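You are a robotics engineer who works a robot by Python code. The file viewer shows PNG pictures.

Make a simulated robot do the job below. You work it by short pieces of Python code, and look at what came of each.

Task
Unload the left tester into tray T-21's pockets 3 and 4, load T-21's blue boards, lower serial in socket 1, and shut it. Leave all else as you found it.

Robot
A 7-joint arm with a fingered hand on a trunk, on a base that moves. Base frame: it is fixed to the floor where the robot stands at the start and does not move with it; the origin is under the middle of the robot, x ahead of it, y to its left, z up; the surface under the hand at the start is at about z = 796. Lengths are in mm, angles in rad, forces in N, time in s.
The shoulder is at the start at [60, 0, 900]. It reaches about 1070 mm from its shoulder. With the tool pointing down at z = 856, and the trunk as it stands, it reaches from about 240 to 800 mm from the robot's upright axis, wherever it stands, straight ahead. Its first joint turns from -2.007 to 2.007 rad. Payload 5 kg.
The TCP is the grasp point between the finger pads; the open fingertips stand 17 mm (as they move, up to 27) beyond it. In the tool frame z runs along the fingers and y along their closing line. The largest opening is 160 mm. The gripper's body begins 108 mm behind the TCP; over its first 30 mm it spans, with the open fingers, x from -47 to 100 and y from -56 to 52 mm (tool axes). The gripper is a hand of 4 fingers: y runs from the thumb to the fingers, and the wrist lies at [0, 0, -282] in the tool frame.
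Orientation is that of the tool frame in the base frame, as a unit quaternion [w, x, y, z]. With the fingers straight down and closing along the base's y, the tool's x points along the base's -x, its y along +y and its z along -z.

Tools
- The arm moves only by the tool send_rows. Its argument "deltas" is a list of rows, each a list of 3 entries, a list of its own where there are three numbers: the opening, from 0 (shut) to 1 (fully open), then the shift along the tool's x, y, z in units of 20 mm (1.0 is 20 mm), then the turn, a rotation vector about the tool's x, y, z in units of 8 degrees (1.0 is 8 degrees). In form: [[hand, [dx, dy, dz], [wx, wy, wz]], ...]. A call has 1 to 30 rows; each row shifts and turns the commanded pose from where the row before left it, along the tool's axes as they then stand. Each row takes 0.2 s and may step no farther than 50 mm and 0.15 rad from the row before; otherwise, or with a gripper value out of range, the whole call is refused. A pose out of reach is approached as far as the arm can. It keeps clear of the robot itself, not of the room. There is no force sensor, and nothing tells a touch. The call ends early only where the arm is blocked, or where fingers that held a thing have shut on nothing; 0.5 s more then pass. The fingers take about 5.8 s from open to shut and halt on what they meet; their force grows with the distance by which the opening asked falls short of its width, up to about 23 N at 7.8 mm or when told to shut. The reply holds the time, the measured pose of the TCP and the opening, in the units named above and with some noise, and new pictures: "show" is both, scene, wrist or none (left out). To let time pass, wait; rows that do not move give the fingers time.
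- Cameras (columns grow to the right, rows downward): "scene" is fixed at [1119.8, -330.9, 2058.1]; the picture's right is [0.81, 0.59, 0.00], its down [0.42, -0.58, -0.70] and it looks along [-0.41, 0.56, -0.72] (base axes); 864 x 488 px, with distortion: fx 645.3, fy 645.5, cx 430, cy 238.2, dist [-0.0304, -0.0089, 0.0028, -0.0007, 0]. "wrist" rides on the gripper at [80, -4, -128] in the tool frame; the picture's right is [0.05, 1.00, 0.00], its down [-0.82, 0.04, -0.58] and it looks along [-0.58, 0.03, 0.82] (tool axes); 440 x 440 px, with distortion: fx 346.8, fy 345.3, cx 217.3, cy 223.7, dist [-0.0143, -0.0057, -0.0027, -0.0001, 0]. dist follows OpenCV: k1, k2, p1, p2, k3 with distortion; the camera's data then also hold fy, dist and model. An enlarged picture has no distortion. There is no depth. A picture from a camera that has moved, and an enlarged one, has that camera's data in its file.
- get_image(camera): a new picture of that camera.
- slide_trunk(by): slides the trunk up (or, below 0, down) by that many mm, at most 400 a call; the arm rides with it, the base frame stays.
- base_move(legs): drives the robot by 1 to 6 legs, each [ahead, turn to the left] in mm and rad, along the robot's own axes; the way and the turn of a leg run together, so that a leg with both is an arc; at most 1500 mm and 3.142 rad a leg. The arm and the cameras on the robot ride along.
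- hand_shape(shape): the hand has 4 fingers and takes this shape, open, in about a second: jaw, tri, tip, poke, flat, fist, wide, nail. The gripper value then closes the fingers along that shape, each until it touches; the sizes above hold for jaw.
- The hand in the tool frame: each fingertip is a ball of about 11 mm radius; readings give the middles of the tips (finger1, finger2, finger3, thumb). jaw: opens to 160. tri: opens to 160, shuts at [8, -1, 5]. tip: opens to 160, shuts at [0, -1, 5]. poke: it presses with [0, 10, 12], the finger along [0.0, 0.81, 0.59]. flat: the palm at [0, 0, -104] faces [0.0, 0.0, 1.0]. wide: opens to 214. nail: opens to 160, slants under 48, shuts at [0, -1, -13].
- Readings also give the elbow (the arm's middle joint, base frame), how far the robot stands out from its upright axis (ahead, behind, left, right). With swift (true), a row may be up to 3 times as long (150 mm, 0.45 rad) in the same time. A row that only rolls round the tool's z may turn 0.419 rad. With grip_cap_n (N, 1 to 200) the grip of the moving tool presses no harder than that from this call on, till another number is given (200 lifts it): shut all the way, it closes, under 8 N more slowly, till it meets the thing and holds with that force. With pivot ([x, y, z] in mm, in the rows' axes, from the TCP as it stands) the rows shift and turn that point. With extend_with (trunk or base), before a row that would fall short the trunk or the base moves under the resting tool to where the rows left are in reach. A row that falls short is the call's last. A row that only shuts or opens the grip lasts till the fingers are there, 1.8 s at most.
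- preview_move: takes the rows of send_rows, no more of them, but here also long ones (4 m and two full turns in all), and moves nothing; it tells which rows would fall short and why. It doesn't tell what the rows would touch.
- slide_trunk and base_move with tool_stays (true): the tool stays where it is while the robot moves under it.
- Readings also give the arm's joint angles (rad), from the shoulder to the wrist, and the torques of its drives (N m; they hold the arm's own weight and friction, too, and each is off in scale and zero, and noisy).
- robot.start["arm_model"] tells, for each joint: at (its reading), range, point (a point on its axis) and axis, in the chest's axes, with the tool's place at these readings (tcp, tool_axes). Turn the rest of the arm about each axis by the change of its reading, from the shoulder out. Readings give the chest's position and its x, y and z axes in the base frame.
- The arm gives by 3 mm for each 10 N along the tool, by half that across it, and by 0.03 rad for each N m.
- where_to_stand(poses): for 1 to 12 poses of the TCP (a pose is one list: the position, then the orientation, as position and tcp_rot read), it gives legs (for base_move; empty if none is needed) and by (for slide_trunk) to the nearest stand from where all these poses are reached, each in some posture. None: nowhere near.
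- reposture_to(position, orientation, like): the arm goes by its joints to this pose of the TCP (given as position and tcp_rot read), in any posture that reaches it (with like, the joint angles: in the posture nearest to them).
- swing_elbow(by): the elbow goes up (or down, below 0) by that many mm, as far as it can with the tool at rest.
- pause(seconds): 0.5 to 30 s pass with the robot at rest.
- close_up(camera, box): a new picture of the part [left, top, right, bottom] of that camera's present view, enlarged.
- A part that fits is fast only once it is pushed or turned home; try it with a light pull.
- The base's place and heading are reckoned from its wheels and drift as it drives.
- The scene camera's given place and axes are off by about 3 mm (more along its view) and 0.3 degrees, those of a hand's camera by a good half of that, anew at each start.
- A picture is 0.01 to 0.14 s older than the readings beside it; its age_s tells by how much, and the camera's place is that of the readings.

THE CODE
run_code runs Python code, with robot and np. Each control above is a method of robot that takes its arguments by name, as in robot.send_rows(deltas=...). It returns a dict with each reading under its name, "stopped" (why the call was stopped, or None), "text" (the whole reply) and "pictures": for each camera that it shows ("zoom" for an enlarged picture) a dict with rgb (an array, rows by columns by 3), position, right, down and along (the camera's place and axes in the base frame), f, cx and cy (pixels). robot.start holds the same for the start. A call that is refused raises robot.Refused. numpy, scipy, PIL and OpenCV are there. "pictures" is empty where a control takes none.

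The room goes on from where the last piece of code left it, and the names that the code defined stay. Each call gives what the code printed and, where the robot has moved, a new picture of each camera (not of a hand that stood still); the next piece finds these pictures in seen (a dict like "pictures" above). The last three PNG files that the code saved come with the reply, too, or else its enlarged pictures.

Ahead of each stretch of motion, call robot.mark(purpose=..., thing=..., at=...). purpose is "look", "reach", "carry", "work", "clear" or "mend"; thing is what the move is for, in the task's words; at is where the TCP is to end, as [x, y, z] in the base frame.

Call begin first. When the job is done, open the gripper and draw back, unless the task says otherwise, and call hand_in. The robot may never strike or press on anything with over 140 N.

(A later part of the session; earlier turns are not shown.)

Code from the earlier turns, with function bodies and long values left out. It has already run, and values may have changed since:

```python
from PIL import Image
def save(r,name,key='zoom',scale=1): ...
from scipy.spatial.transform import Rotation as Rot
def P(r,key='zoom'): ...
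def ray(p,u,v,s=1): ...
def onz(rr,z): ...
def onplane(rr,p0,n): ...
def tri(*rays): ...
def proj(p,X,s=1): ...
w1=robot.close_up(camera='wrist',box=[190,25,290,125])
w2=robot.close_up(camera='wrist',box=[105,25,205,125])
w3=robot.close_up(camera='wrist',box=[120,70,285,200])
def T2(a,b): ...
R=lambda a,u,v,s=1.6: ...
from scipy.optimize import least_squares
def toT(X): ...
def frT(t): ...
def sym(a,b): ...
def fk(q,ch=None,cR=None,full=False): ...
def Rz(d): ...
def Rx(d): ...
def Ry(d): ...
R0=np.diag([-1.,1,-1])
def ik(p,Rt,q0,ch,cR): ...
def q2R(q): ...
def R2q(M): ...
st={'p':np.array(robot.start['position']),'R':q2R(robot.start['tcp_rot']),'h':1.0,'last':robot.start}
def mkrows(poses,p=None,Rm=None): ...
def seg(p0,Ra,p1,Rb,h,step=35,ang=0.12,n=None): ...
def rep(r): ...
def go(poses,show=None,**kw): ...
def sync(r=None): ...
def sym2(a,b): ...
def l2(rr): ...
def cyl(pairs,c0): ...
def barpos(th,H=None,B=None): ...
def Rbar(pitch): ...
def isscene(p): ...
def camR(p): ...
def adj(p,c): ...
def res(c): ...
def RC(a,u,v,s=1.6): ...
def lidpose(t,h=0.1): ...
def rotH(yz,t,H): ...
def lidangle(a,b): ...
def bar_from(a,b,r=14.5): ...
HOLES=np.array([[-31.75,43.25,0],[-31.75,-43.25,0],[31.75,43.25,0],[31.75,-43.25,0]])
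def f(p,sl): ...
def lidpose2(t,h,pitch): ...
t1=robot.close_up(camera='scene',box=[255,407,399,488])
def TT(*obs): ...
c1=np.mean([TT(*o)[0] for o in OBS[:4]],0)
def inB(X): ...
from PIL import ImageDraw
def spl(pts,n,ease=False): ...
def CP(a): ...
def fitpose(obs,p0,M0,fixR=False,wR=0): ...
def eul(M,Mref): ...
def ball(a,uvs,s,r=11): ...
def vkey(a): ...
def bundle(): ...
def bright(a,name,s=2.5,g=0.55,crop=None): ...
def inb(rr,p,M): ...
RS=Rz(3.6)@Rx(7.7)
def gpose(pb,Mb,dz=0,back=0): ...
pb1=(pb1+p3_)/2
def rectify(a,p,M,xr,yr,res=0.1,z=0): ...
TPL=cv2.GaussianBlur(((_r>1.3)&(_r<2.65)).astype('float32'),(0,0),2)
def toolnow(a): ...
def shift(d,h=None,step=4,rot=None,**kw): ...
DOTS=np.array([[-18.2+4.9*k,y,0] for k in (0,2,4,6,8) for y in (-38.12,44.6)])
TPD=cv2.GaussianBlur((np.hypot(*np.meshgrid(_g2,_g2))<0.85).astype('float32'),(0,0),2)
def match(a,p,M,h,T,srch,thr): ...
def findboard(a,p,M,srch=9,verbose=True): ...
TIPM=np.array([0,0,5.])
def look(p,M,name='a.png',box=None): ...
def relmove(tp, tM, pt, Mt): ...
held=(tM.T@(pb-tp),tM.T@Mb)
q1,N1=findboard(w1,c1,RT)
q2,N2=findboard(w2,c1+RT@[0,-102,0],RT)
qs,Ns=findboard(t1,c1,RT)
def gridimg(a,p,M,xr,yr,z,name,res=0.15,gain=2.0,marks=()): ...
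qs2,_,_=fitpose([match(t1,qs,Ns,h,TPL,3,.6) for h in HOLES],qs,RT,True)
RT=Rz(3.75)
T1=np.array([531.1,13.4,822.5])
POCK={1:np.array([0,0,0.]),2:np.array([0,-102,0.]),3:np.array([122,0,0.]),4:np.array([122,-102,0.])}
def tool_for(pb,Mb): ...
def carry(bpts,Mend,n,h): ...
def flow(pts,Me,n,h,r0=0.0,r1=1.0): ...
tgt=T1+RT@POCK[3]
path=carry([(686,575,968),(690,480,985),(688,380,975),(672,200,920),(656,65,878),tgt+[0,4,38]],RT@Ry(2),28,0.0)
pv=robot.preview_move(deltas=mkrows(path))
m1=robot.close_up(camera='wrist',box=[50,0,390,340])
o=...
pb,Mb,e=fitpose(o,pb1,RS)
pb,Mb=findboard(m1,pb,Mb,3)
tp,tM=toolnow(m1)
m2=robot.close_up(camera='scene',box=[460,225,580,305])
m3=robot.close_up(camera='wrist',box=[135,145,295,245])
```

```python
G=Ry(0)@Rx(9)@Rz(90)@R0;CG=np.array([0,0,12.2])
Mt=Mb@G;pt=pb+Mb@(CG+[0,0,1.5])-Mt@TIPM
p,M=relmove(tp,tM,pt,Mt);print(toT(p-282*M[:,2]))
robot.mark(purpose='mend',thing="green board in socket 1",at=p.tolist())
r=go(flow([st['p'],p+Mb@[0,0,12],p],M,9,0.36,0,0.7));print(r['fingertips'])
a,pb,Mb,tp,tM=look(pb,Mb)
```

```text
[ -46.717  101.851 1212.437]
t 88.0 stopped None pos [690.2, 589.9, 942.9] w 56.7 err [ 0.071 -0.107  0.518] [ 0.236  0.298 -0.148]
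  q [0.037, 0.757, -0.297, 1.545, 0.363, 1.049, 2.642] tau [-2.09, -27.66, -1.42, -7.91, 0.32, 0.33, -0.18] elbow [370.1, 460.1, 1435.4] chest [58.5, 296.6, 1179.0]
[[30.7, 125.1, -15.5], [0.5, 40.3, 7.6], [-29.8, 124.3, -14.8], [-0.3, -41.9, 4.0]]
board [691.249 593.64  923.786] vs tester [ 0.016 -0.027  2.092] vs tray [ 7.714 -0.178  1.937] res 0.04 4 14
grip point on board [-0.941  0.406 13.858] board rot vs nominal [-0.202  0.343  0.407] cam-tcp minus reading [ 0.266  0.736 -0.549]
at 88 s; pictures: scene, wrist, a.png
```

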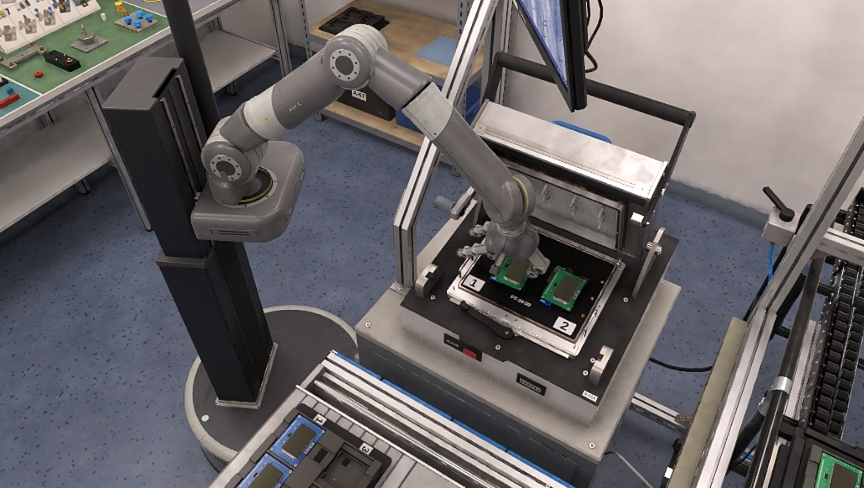

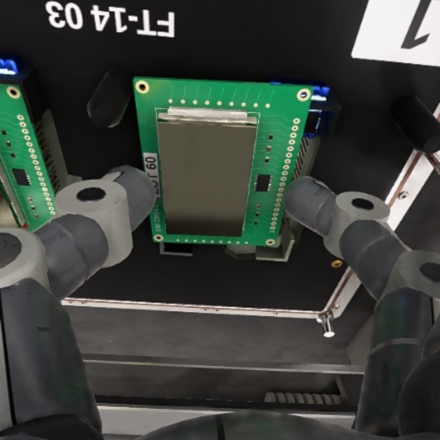

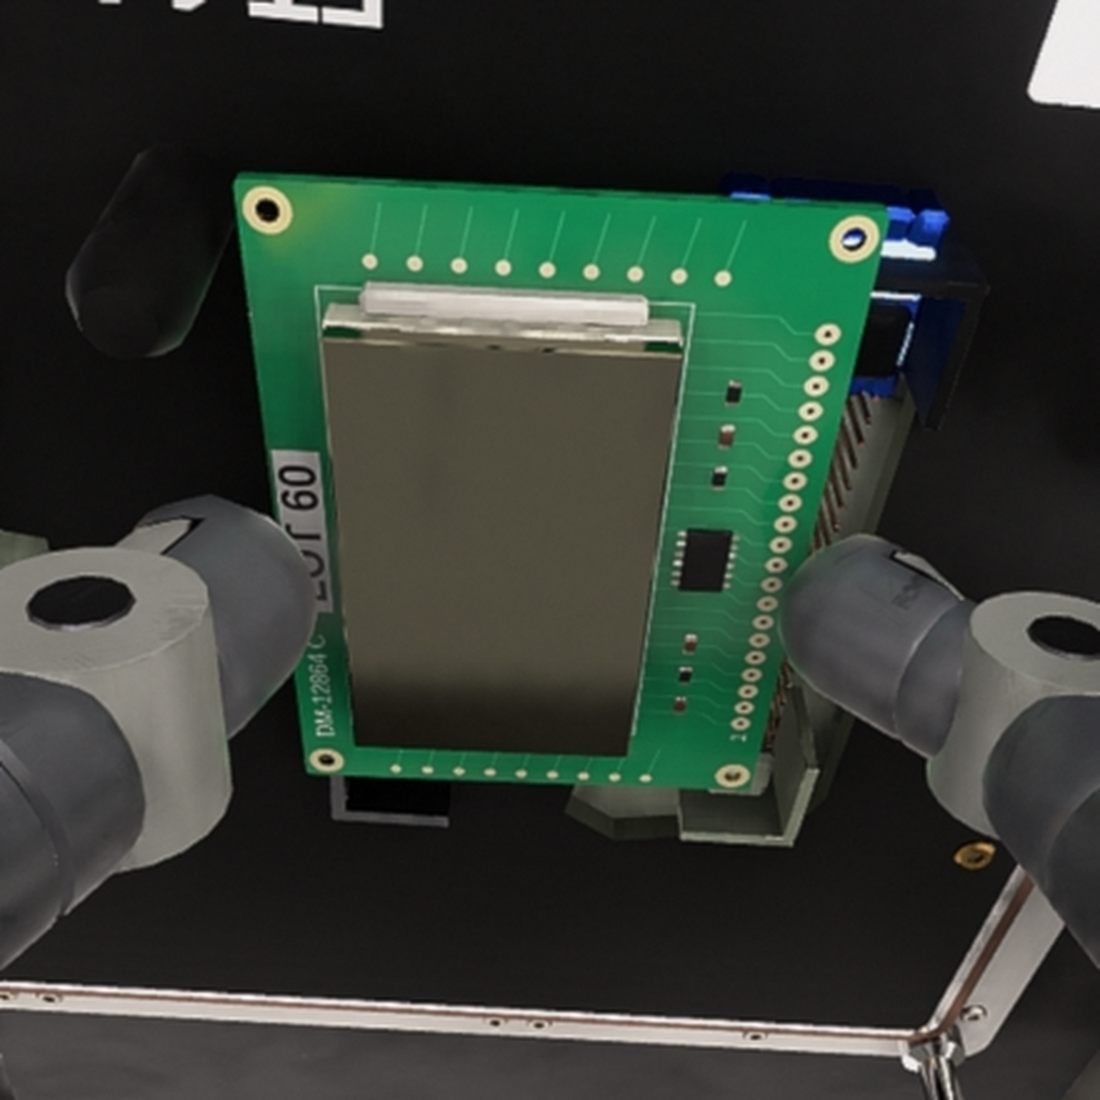

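```python
p=st['p']+Mb@[0.8,0,-2.4]
r=go(seg(st['p'],st['R'],p,st['R'],0.36,n=2)+[(p,st['R'],0.0)],grip_cap_n=5);print(r['fingertips'])
a,pb,Mb,tp,tM=look(pb,Mb)
```

```text
t 89.8 stopped None pos [690.9, 591.0, 940.6] w 47.8 err [-0.006  0.592  0.592] [ 0.164  0.386 -0.212]
  q [0.038, 0.764, -0.297, 1.539, 0.363, 1.052, 2.642] tau [-2.33, -27.57, -1.8, -8.73, 0.41, -0.32, -0.29] elbow [373.7, 458.2, 1432.0] chest [58.1, 296.4, 1179.0]
[[29.6, 114.5, -6.6], [-0.1, 35.4, 7.4], [-29.1, 111.7, -3.7], [-0.1, -37.1, 4.1]]
board [690.6   592.843 923.845] vs tester [-0.806 -0.929  1.462] vs tray [ 6.892 -1.035  1.247] res 0.03 4 14
grip point on board [-0.704  0.948 11.924] board rot vs nominal [-0.937 -0.798 -0.149] cam-tcp minus reading [-1.086 -0.167 -0.033]
at 90 s; pictures: scene, wrist, a.png
```

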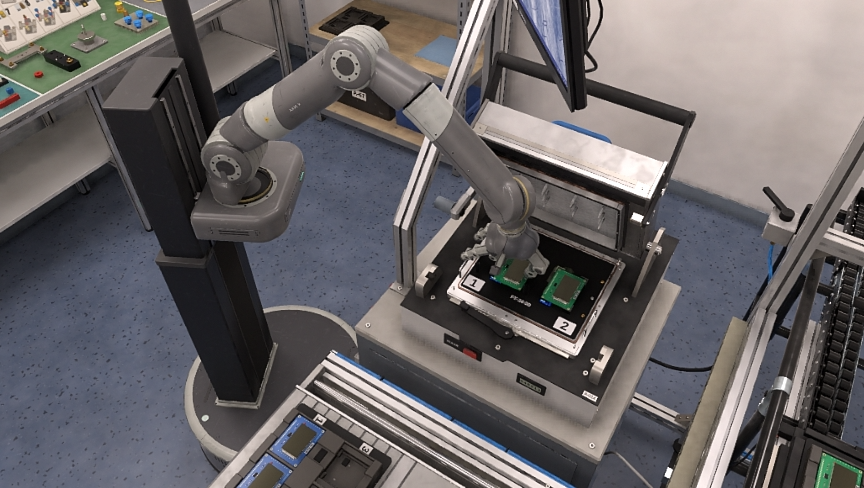

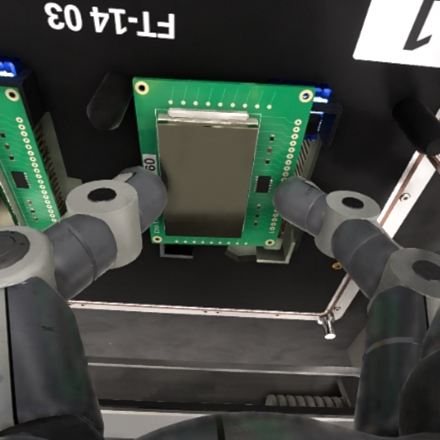

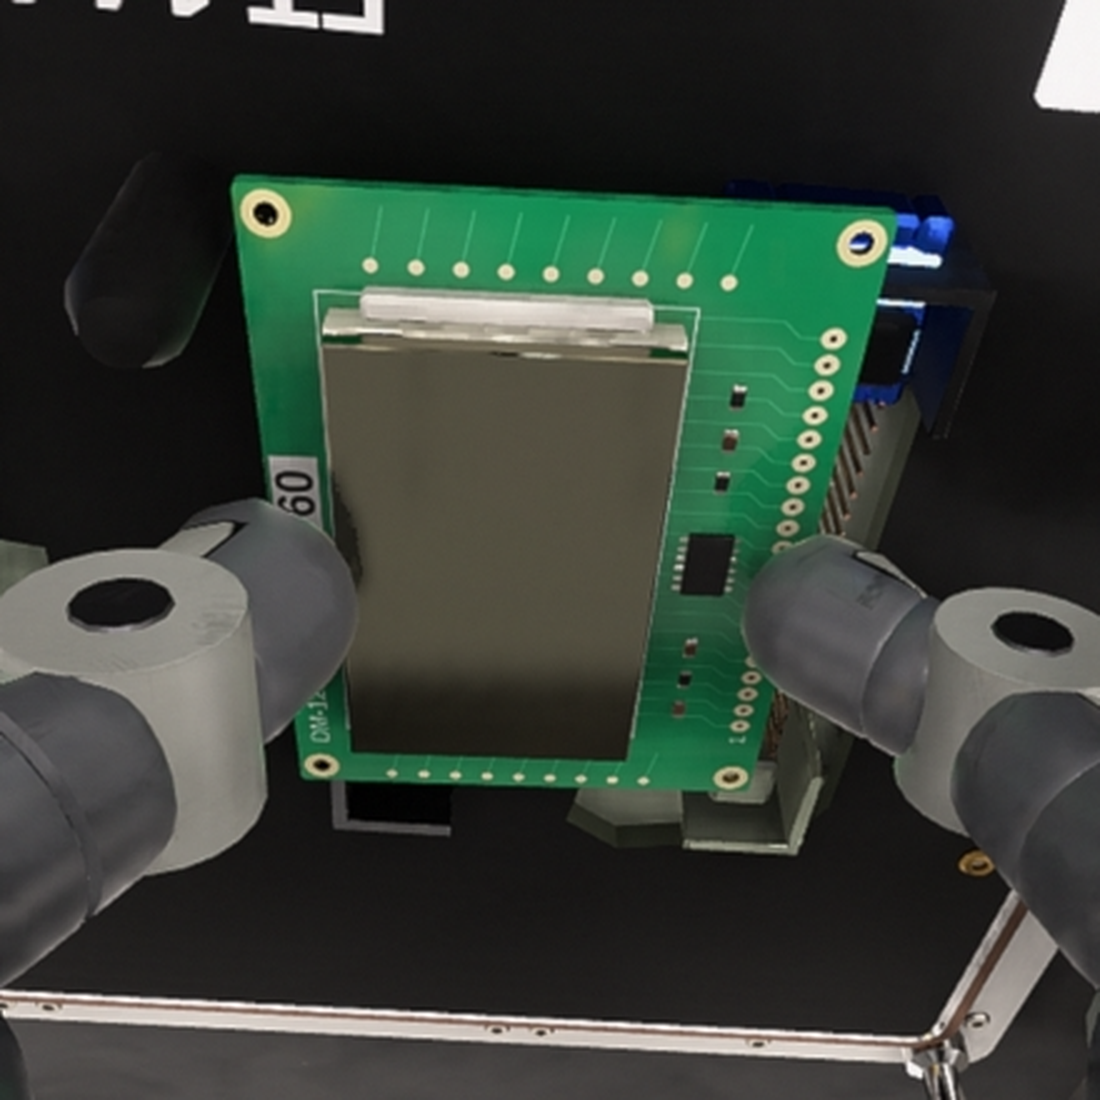

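```python
robot.mark(purpose='carry',thing="green board from socket 1 to pocket 3",at=[653,21,840])
r=shift(RS@[0,0,12],h=0.0,step=6);print(r['fingertips'])
a,pb,Mb,tp,tM=look(pb+RS@[0,0,10],Mb,name=None)
r=robot.pause(seconds=2.0);rep(r);print(r['fingertips'])
a,pb,Mb,tp,tM=look(pb,Mb)
```

```text
t 90.7 stopped None pos [692.5, 590.5, 951.2] w 47.8 err [ 1.493  1.697 -0.7  ] [ 0.248  0.31  -0.224]
  q [0.035, 0.749, -0.304, 1.534, 0.349, 1.072, 2.644] tau [-2.23, -28.55, -1.14, -7.76, 0.5, 0.18, -0.23] elbow [368.2, 461.0, 1437.5] chest [58.6, 296.6, 1178.9]
[[30.1, 102.1, 1.7], [-0.1, 35.4, 7.4], [-30.6, 100.4, 2.8], [-0.1, -37.1, 4.1]]
board [693.578 593.681 934.652] vs tester [-0.304 -1.087  1.604] vs tray [ 7.394 -1.203  1.378] res 0.03 4 14
grip point on board [-0.701  1.01  11.999] board rot vs nominal [-0.534 -0.787 -0.12 ] cam-tcp minus reading [0.248 1.106 0.246]
t 92.7 stopped None pos [692.3, 590.6, 951.2] w 47.8 err [ 1.293  1.797 -0.7  ] [ 0.236  0.298 -0.148]
  q [0.035, 0.749, -0.304, 1.534, 0.349, 1.072, 2.644] tau [-2.13, -28.2, -1.46, -8.18, 0.46, 0.19, -0.25] elbow [367.5, 456.5, 1435.8] chest [58.4, 296.5, 1179.0]
[[30.0, 100.9, 2.0], [-0.1, 35.4, 7.4], [-30.6, 100.4, 2.8], [-0.1, -37.1, 4.1]]
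board [693.394 593.735 934.703] vs tester [-0.276 -1.106  1.61 ] vs tray [ 7.421 -1.222  1.383] res 0.03 4 14
grip point on board [-0.699  1.01  12.   ] board rot vs nominal [-0.533 -0.792 -0.12 ] cam-tcp minus reading [0.262 1.052 0.297]
at 93 s; pictures: scene, wrist, a.png
```

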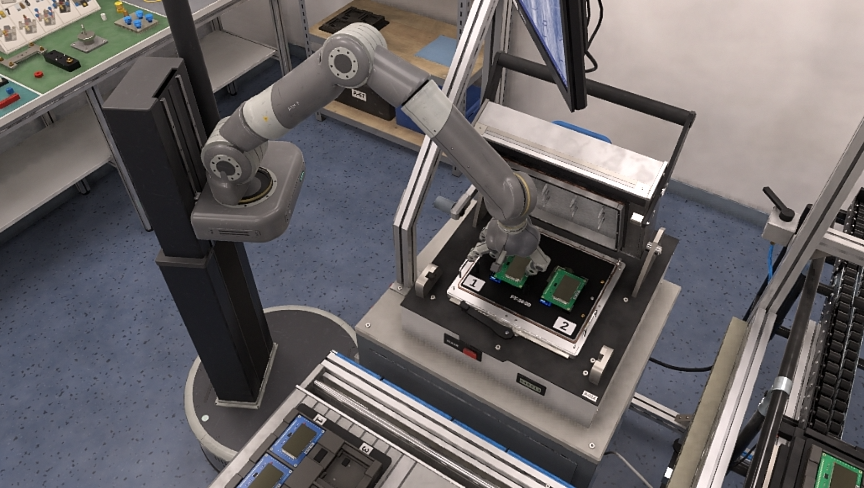

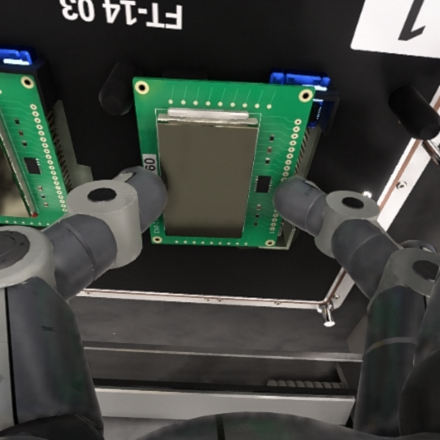

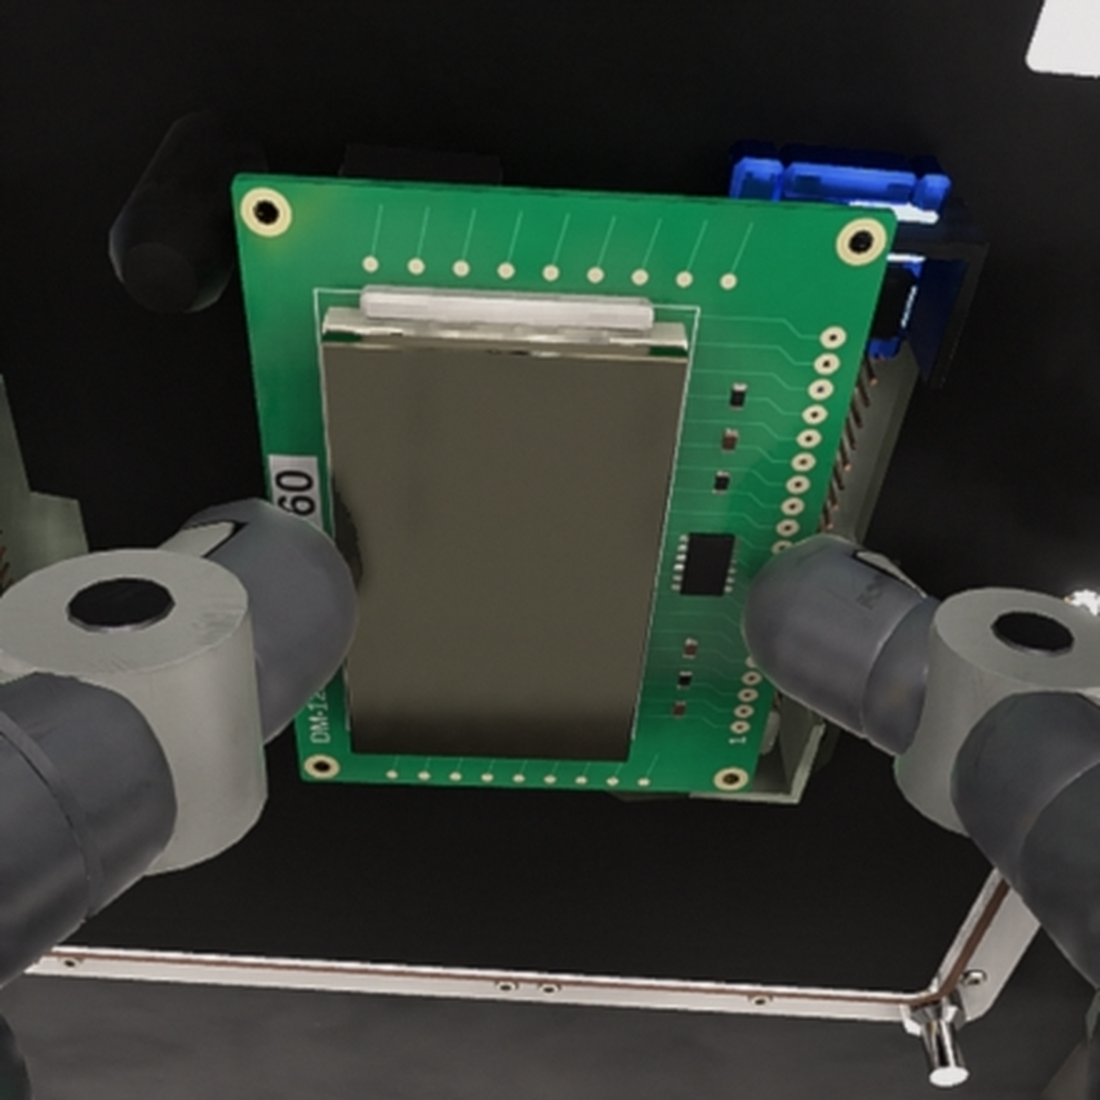

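```python
held=(tM.T@(pb-tp),tM.T@Mb)
path=carry([(693,578,958),(692,500,968)],RT@Rx(6),9,0.0)
print([round(np.linalg.norm(x[1])*20,1) for x in mkrows(path)])
r=go(path);print(r['fingertips'])
a,pb,Mb,tp,tM=look(st['p']+st['R']@held[0],st['R']@held[1])
```

```text
[np.float64(6.5), np.float64(11.4), np.float64(10.4), np.float64(11.4), np.float64(14.0), np.float64(15.6), np.float64(15.4), np.float64(12.9), np.float64(7.5)]
t 94.9 stopped None pos [691.9, 497.3, 985.7] w 47.8 err [ 0.424 -1.073  0.843] [ 0.113 -0.033  0.235]
  q [0.131, 0.67, -0.358, 1.583, 0.272, 1.182, 2.529] tau [-2.39, -26.8, -1.85, -7.96, 0.42, 0.23, -0.18] elbow [359.9, 424.1, 1460.3] chest [58.3, 296.5, 1179.0]
[[30.0, 100.9, 2.0], [-0.1, 35.4, 7.4], [-30.6, 100.4, 2.8], [-0.1, -37.1, 4.1]]
board [692.859 499.743 969.12 ] vs tester [-1.59   0.166  0.357] vs tray [6.11  0.134 0.218] res 0.03 4 14
grip point on board [-0.714  1.004 11.994] board rot vs nominal [-0.542 -0.756 -0.115] cam-tcp minus reading [0.462 0.776 0.268]
at 95 s; pictures: scene, wrist, a.png
```

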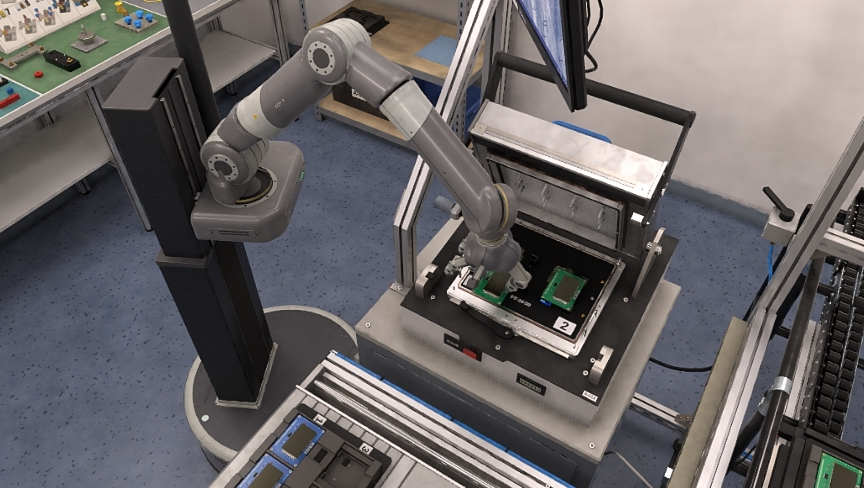

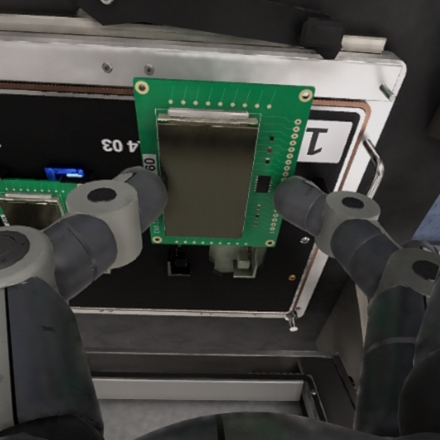

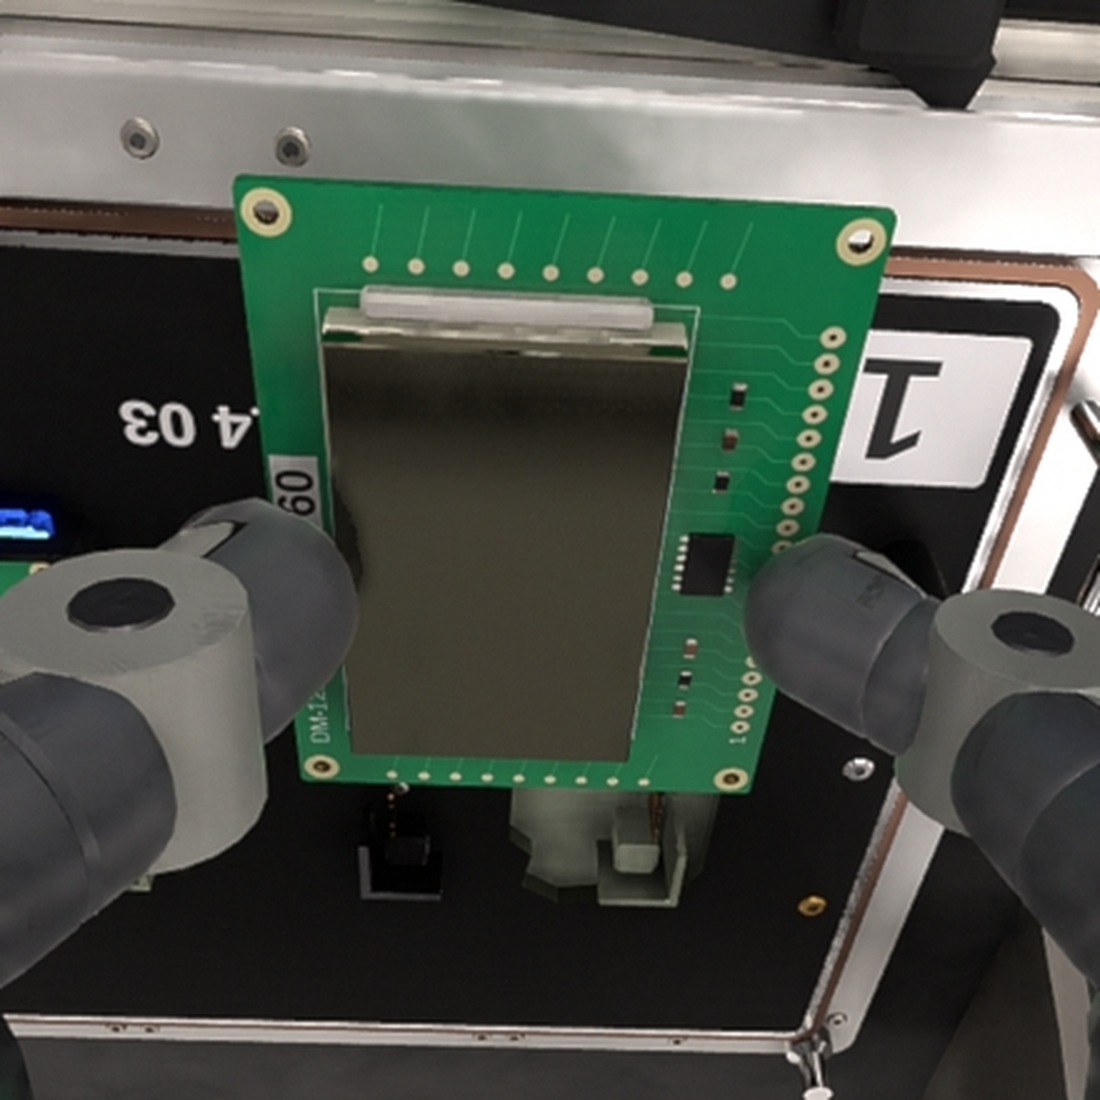

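```python
tgt=T1+RT@POCK[3]
path=carry([(688,390,958),(672,200,905),(657,70,870),tgt+[0,3,28]],RT@Ry(1),23,0.0)
print(max(np.linalg.norm(x[1])*20 for x in mkrows(path)))
robot.mark(purpose='carry',thing="green board from socket 1 to pocket 3",at=tool_for(tgt,RT)[0].tolist())
r=go(path);print(r['fingertips'])
a,pb,Mb,tp,tM=look(st['p']+st['R']@held[0],st['R']@held[1],box=[50,0,390,340])
b=robot.close_up(camera='scene',box=[250,370,430,488]);save(b,'b.png',scale=1.6)
gridimg(a,tgt,RT,(-90,70),(-85,80),3,'c.png',res=0.15,gain=1.6)
```

```text
29.632330071229372
t 100.0 stopped None pos [654.4, 25.7, 866.4] w 47.8 err [ 1.906  1.161 -1.039] [ 0.111 -0.158  0.003]
  q [0.85, 0.981, -0.405, 1.361, 0.197, 1.222, 1.857] tau [-2.54, -31.53, -3.5, -6.97, 0.13, 0.16, -0.19] elbow [428.4, 209.9, 1364.1] chest [58.6, 296.4, 1178.8]
[[30.0, 100.9, 2.0], [-0.1, 35.4, 7.4], [-30.6, 100.4, 2.8], [-0.1, -37.1, 4.1]]
board [654.547  27.672 848.566] vs tester [-7.559  0.876  0.131] vs tray [0.142 0.864 0.039] res 0.04 4 14
grip point on board [-0.739  1.041 11.978] board rot vs nominal [-0.487 -0.742 -0.114] cam-tcp minus reading [-0.282  2.119 -0.917]
at 100 s; pictures: scene, wrist, a.png, b.png, c.png
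```

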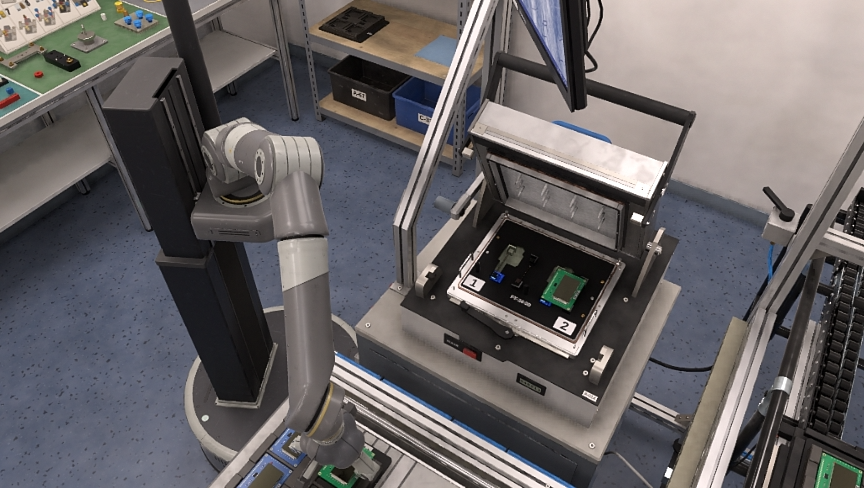

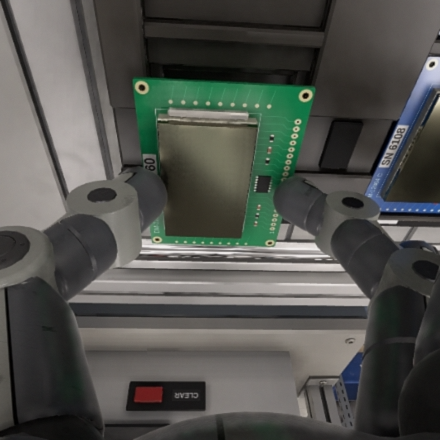

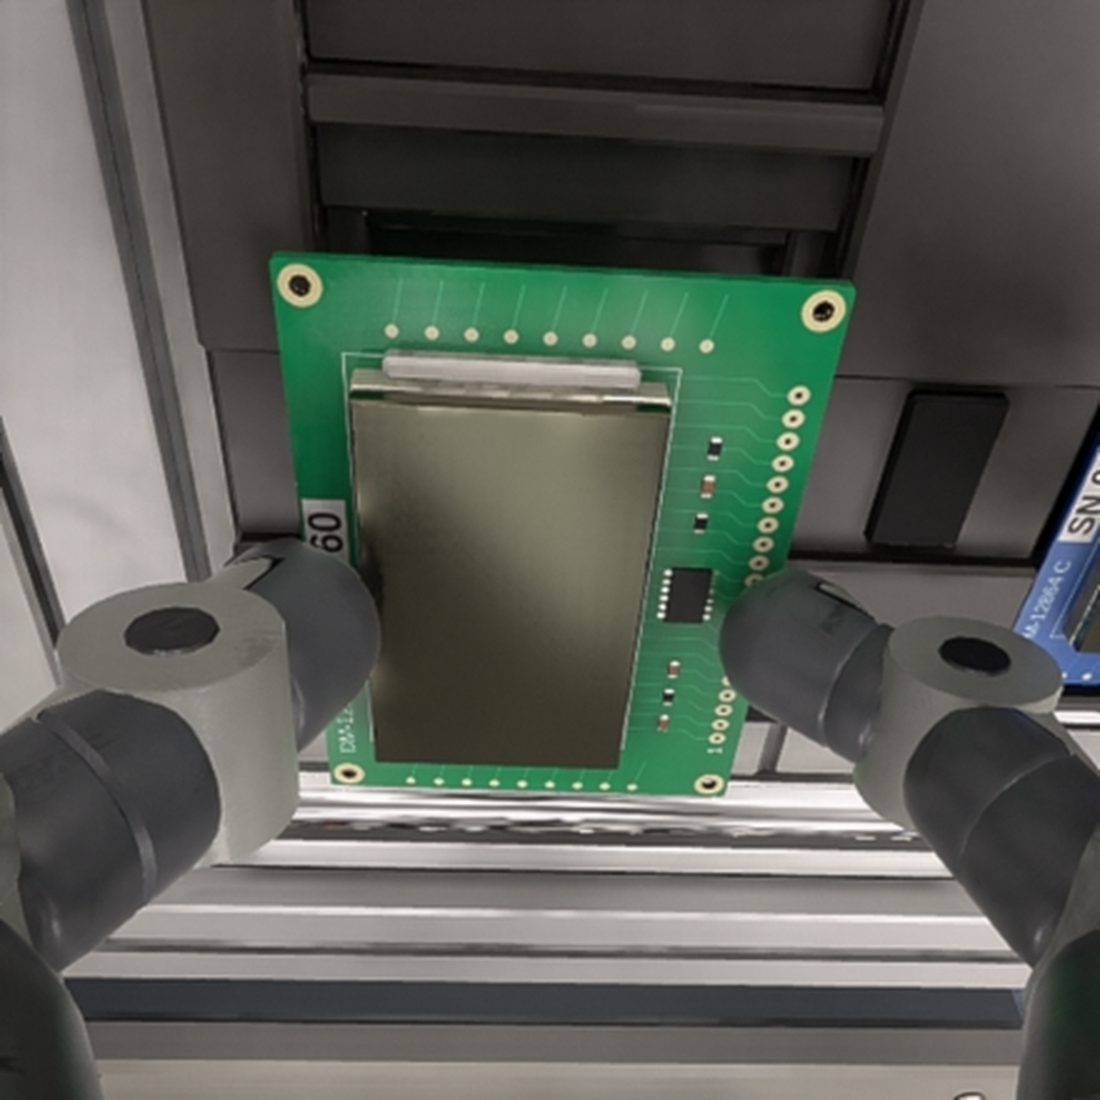

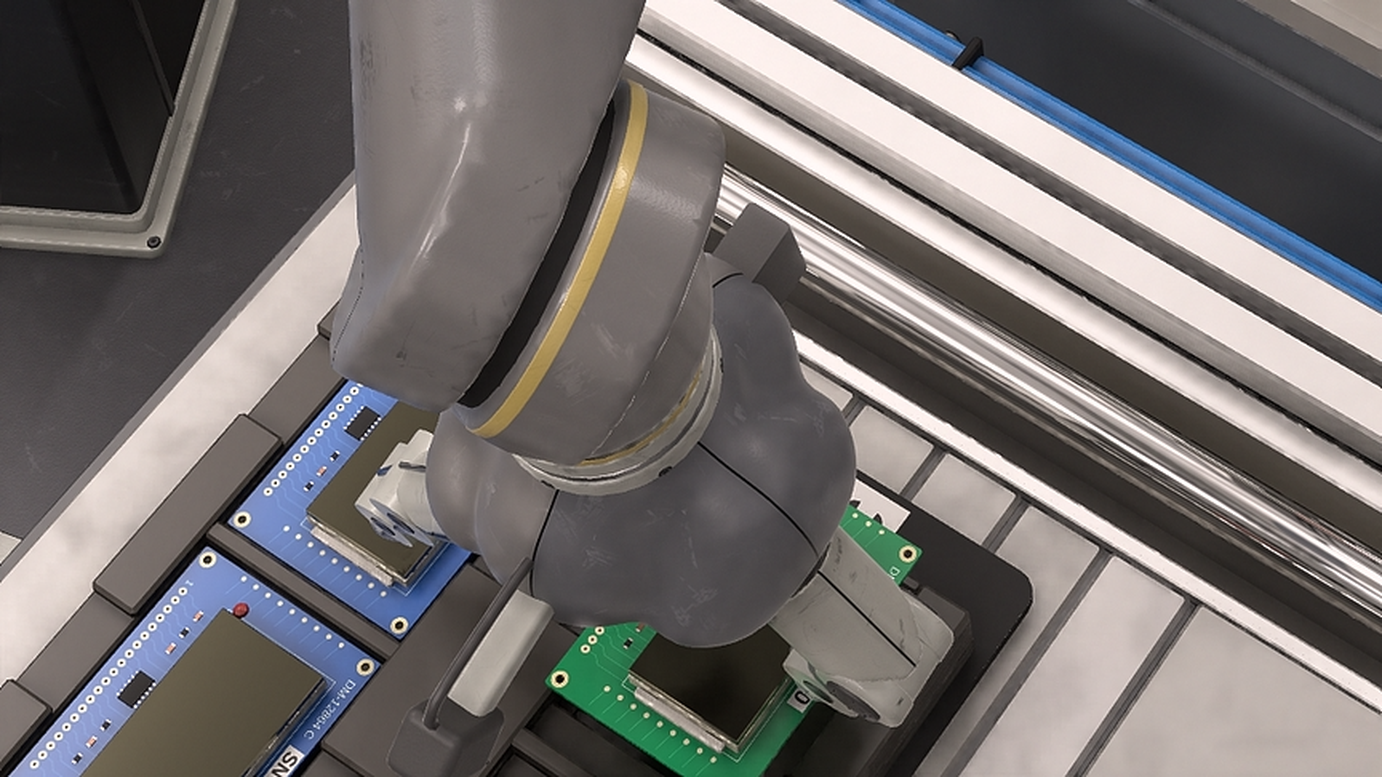

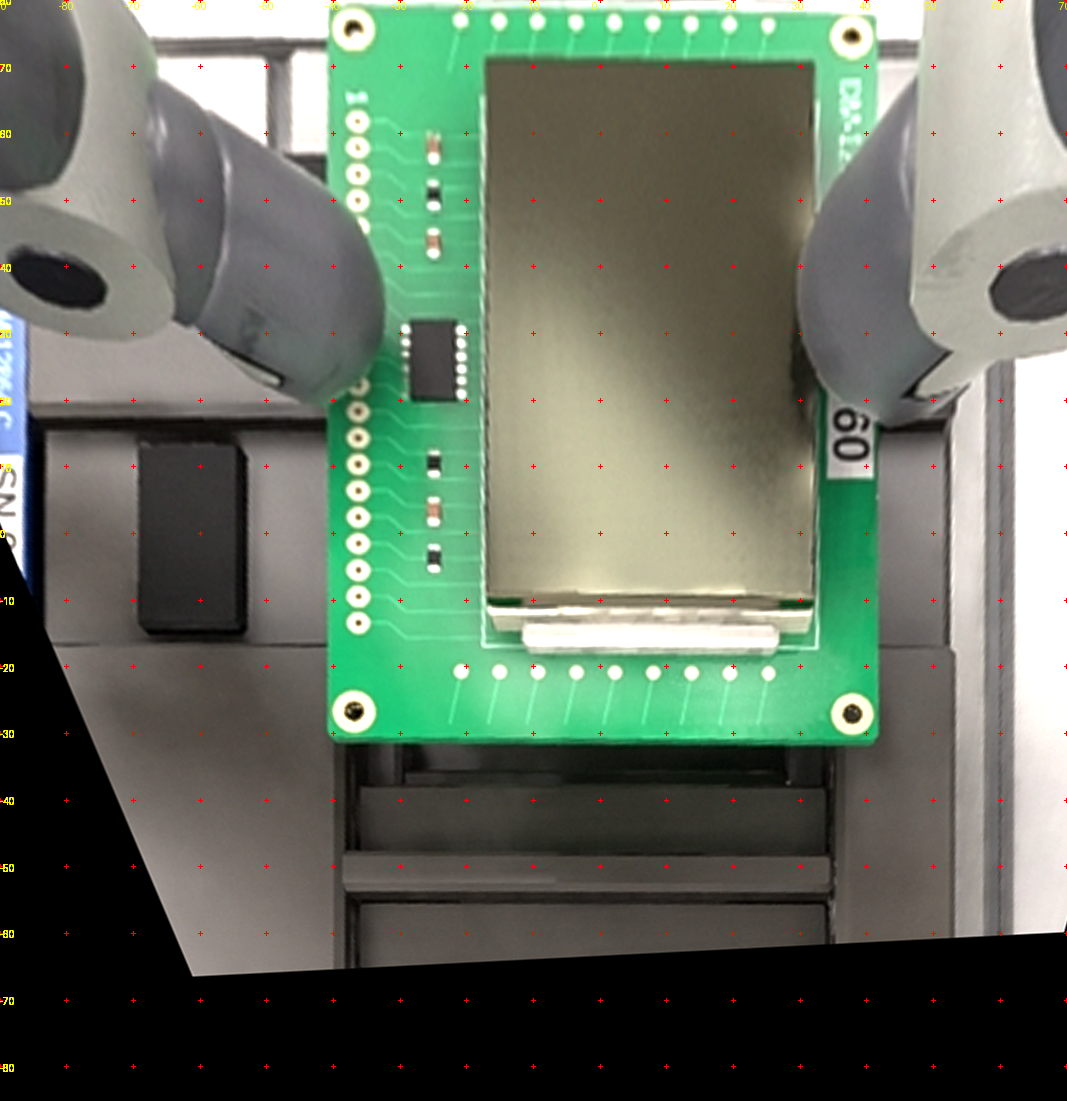

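```python
def feats(a,p,M,sh=4,sd=2.2):
    return [o for o in (match(a,p,M,h,TPL,sh,.75) for h in HOLES) if o]+([o for o in (match(a,p,M,h,TPD,sd,.85) for h in DOTS) if o] if sd else [])
def landmark(a,p,M):
    o=feats(a,p,M,5,0)
    if o:
        h,rr=o[0];p=onplane(rr,p,M[:,2])-M@h
    return feats(a,p,M,2.5)
qs2=fitpose(feats(t1,qs,RT),qs,RT,True)[0]
def trayfix(pb,Mb,refs,scene=True):
    # refs: blue-board offsets in the tray; gives pocket-1 centre in the present wrist frame
    c=robot.close_up(camera='wrist',box=[220,0,440,240]);wo=[]
    for off in refs: wo+=[(off+h,rr) for h,rr in landmark(c,T1+RT@off,RT)]
    so=[]
    if scene:
        b=robot.close_up(camera='scene',box=[270,407,414,488]);so=landmark(b,pb+qs2-T1,Mb)
    def f(x): return np.concatenate([np.cross(x+RT@h-o,d)/.1 for h,(o,d) in wo]+[np.cross(pb+qs2-x+Mb@h-o,d)/.2 for h,(o,d) in so]+[(x-T1)/2])
    s=least_squares(f,T1);print('tray fix',RT.T@(s.x-T1),len(wo),len(so),'res',np.abs(s.fun[:-3]).max().round(1));return s.x,c
Tn,c=trayfix(pb,Mb,[POCK[1]]);print('board in pocket',RT.T@(pb-Tn)-POCK[3])
Tn2,c=trayfix(pb,Mb,[POCK[1]],False)
save(c,'a.png',scale=2)
rect=lambda x,y:[(-x,-y),(x,-y),(x,y),(-x,y),(-x,-y)]
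gridimg(a,Tn+RT@POCK[3],RT,(-60,60),(-65,20),3,'c.png',res=0.1,gain=2,marks=[rect(36.6,48)])
e1=robot.close_up(camera='scene',box=[470,235,610,325]);bright(e1,'b.png',1.6)
```

```text
tray fix [-1.245  0.844  0.004] 4 9 res 0.7
board in pocket [ 3.361  5.323 26.061]
tray fix [-1.382  1.025 -0.175] 4 0 res 0.4
at 100 s; pictures: a.png, c.png, b.png
```

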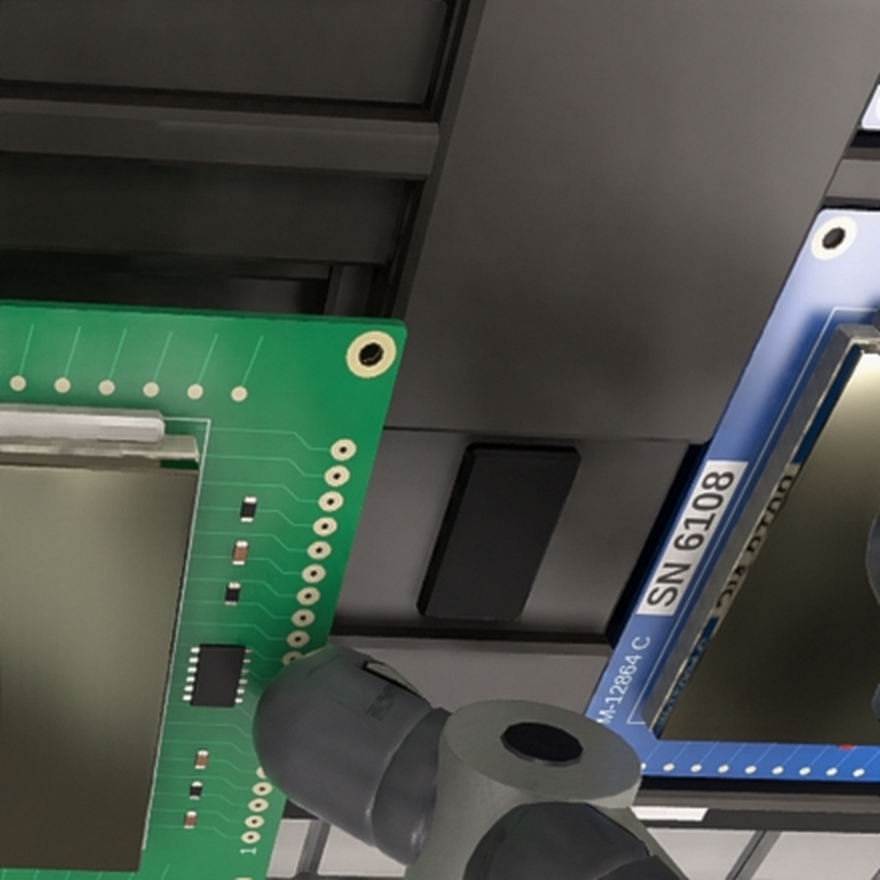

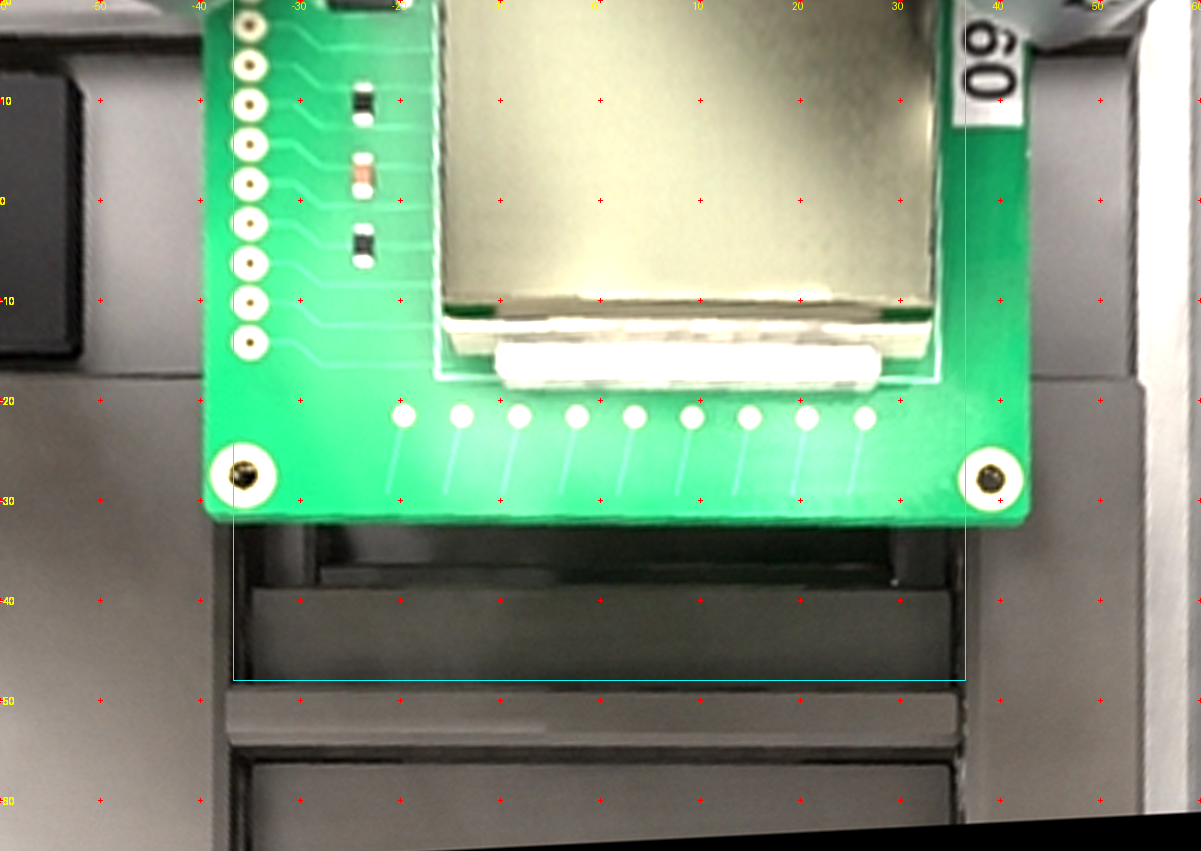

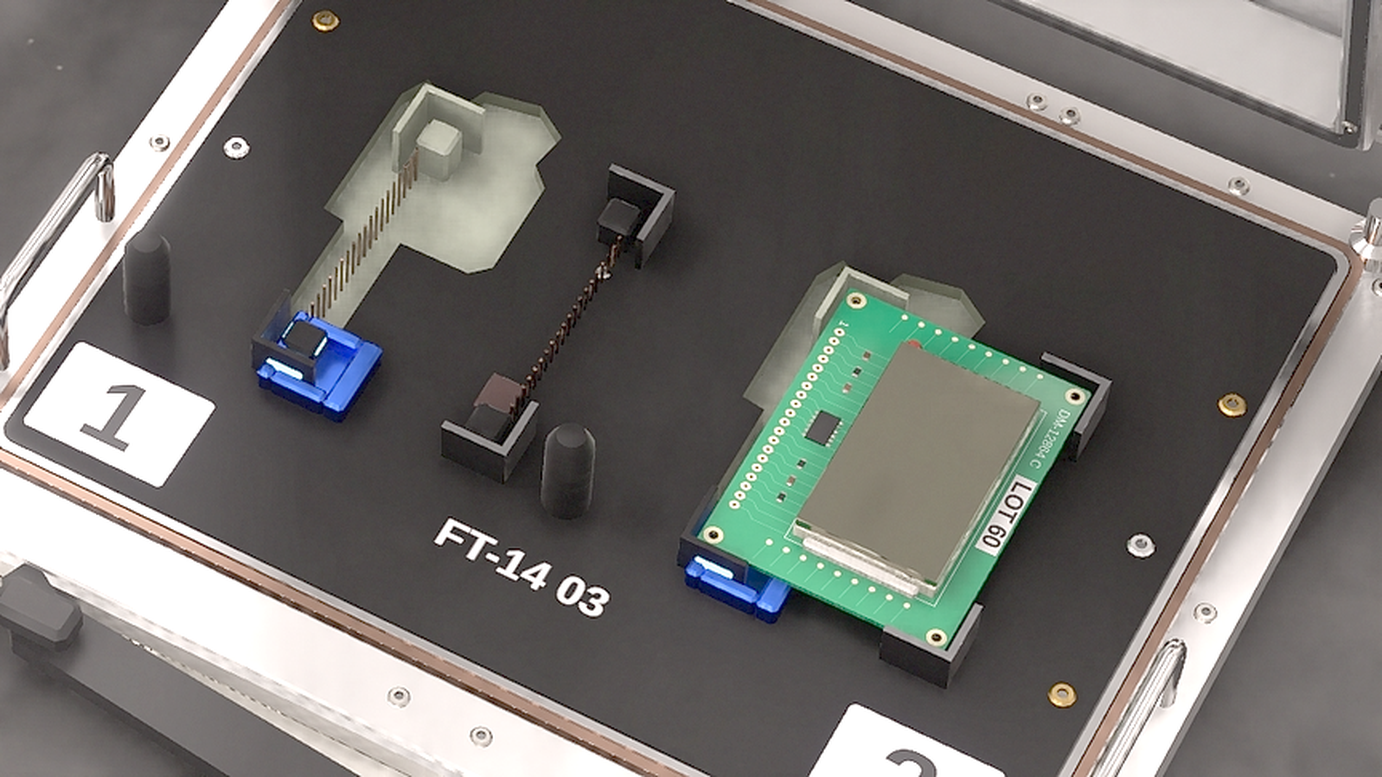

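```python
POCK[3]=np.array([121.8,-0.3,0]);POCK[4]=np.array([121.8,-102.3,0]);POCK[2]=np.array([0.15,-102,0])
def boardmove(pb,Mb,tp,tM,pt,Mt):
    D=Mt@Mb.T;return relmove(tp,tM,pt+D@(tp-pb),D@tM)
def lookheld(name='a.png'):
    r=st['last'];M=q2R(r['tcp_rot']);return look(r['position']+M@held[0],M@held[1],name=name,box=[50,0,390,340])
p,M=boardmove(pb,Mb,tp,tM,Tn+RT@(POCK[3]+[0,0,8]),RT@Ry(1))
r=go(flow([st['p'],p],M,5,0.0));print(r['fingertips'])
a,pb,Mb,tp,tM=lookheld()
Tn,c=trayfix(pb,Mb,[POCK[1]]);print('board in pocket',RT.T@(pb-Tn)-POCK[3]);save(c,'b.png',scale=2)
```

```text
t 101.4 stopped None pos [649.9, 20.1, 847.2] w 47.8 err [ 0.555  1.36  -2.178] [ 0.262 -0.284  0.041]
  q [0.867, 1.012, -0.4, 1.353, 0.215, 1.197, 1.845] tau [-2.63, -30.35, -3.06, -7.35, 0.13, 0.24, -0.24] elbow [434.5, 204.5, 1355.0] chest [58.4, 296.3, 1178.8]
[[30.0, 100.9, 2.0], [-0.1, 35.4, 7.4], [-30.6, 100.4, 2.8], [-0.1, -37.1, 4.1]]
board [651.322  19.814 830.364] vs tester [-7.488  0.745  0.088] vs tray [ 0.213  0.736 -0.012] res 0.04 4 14
grip point on board [-0.728  1.048 11.964] board rot vs nominal [-0.471 -0.78  -0.116] cam-tcp minus reading [ 0.971 -0.152  0.068]
tray fix [-0.469  0.354 -0.35 ] 5 7 res 1.1
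board in pocket [-0.946 -1.517  8.214]
at 101 s; pictures: scene, wrist, a.png, b.png
```

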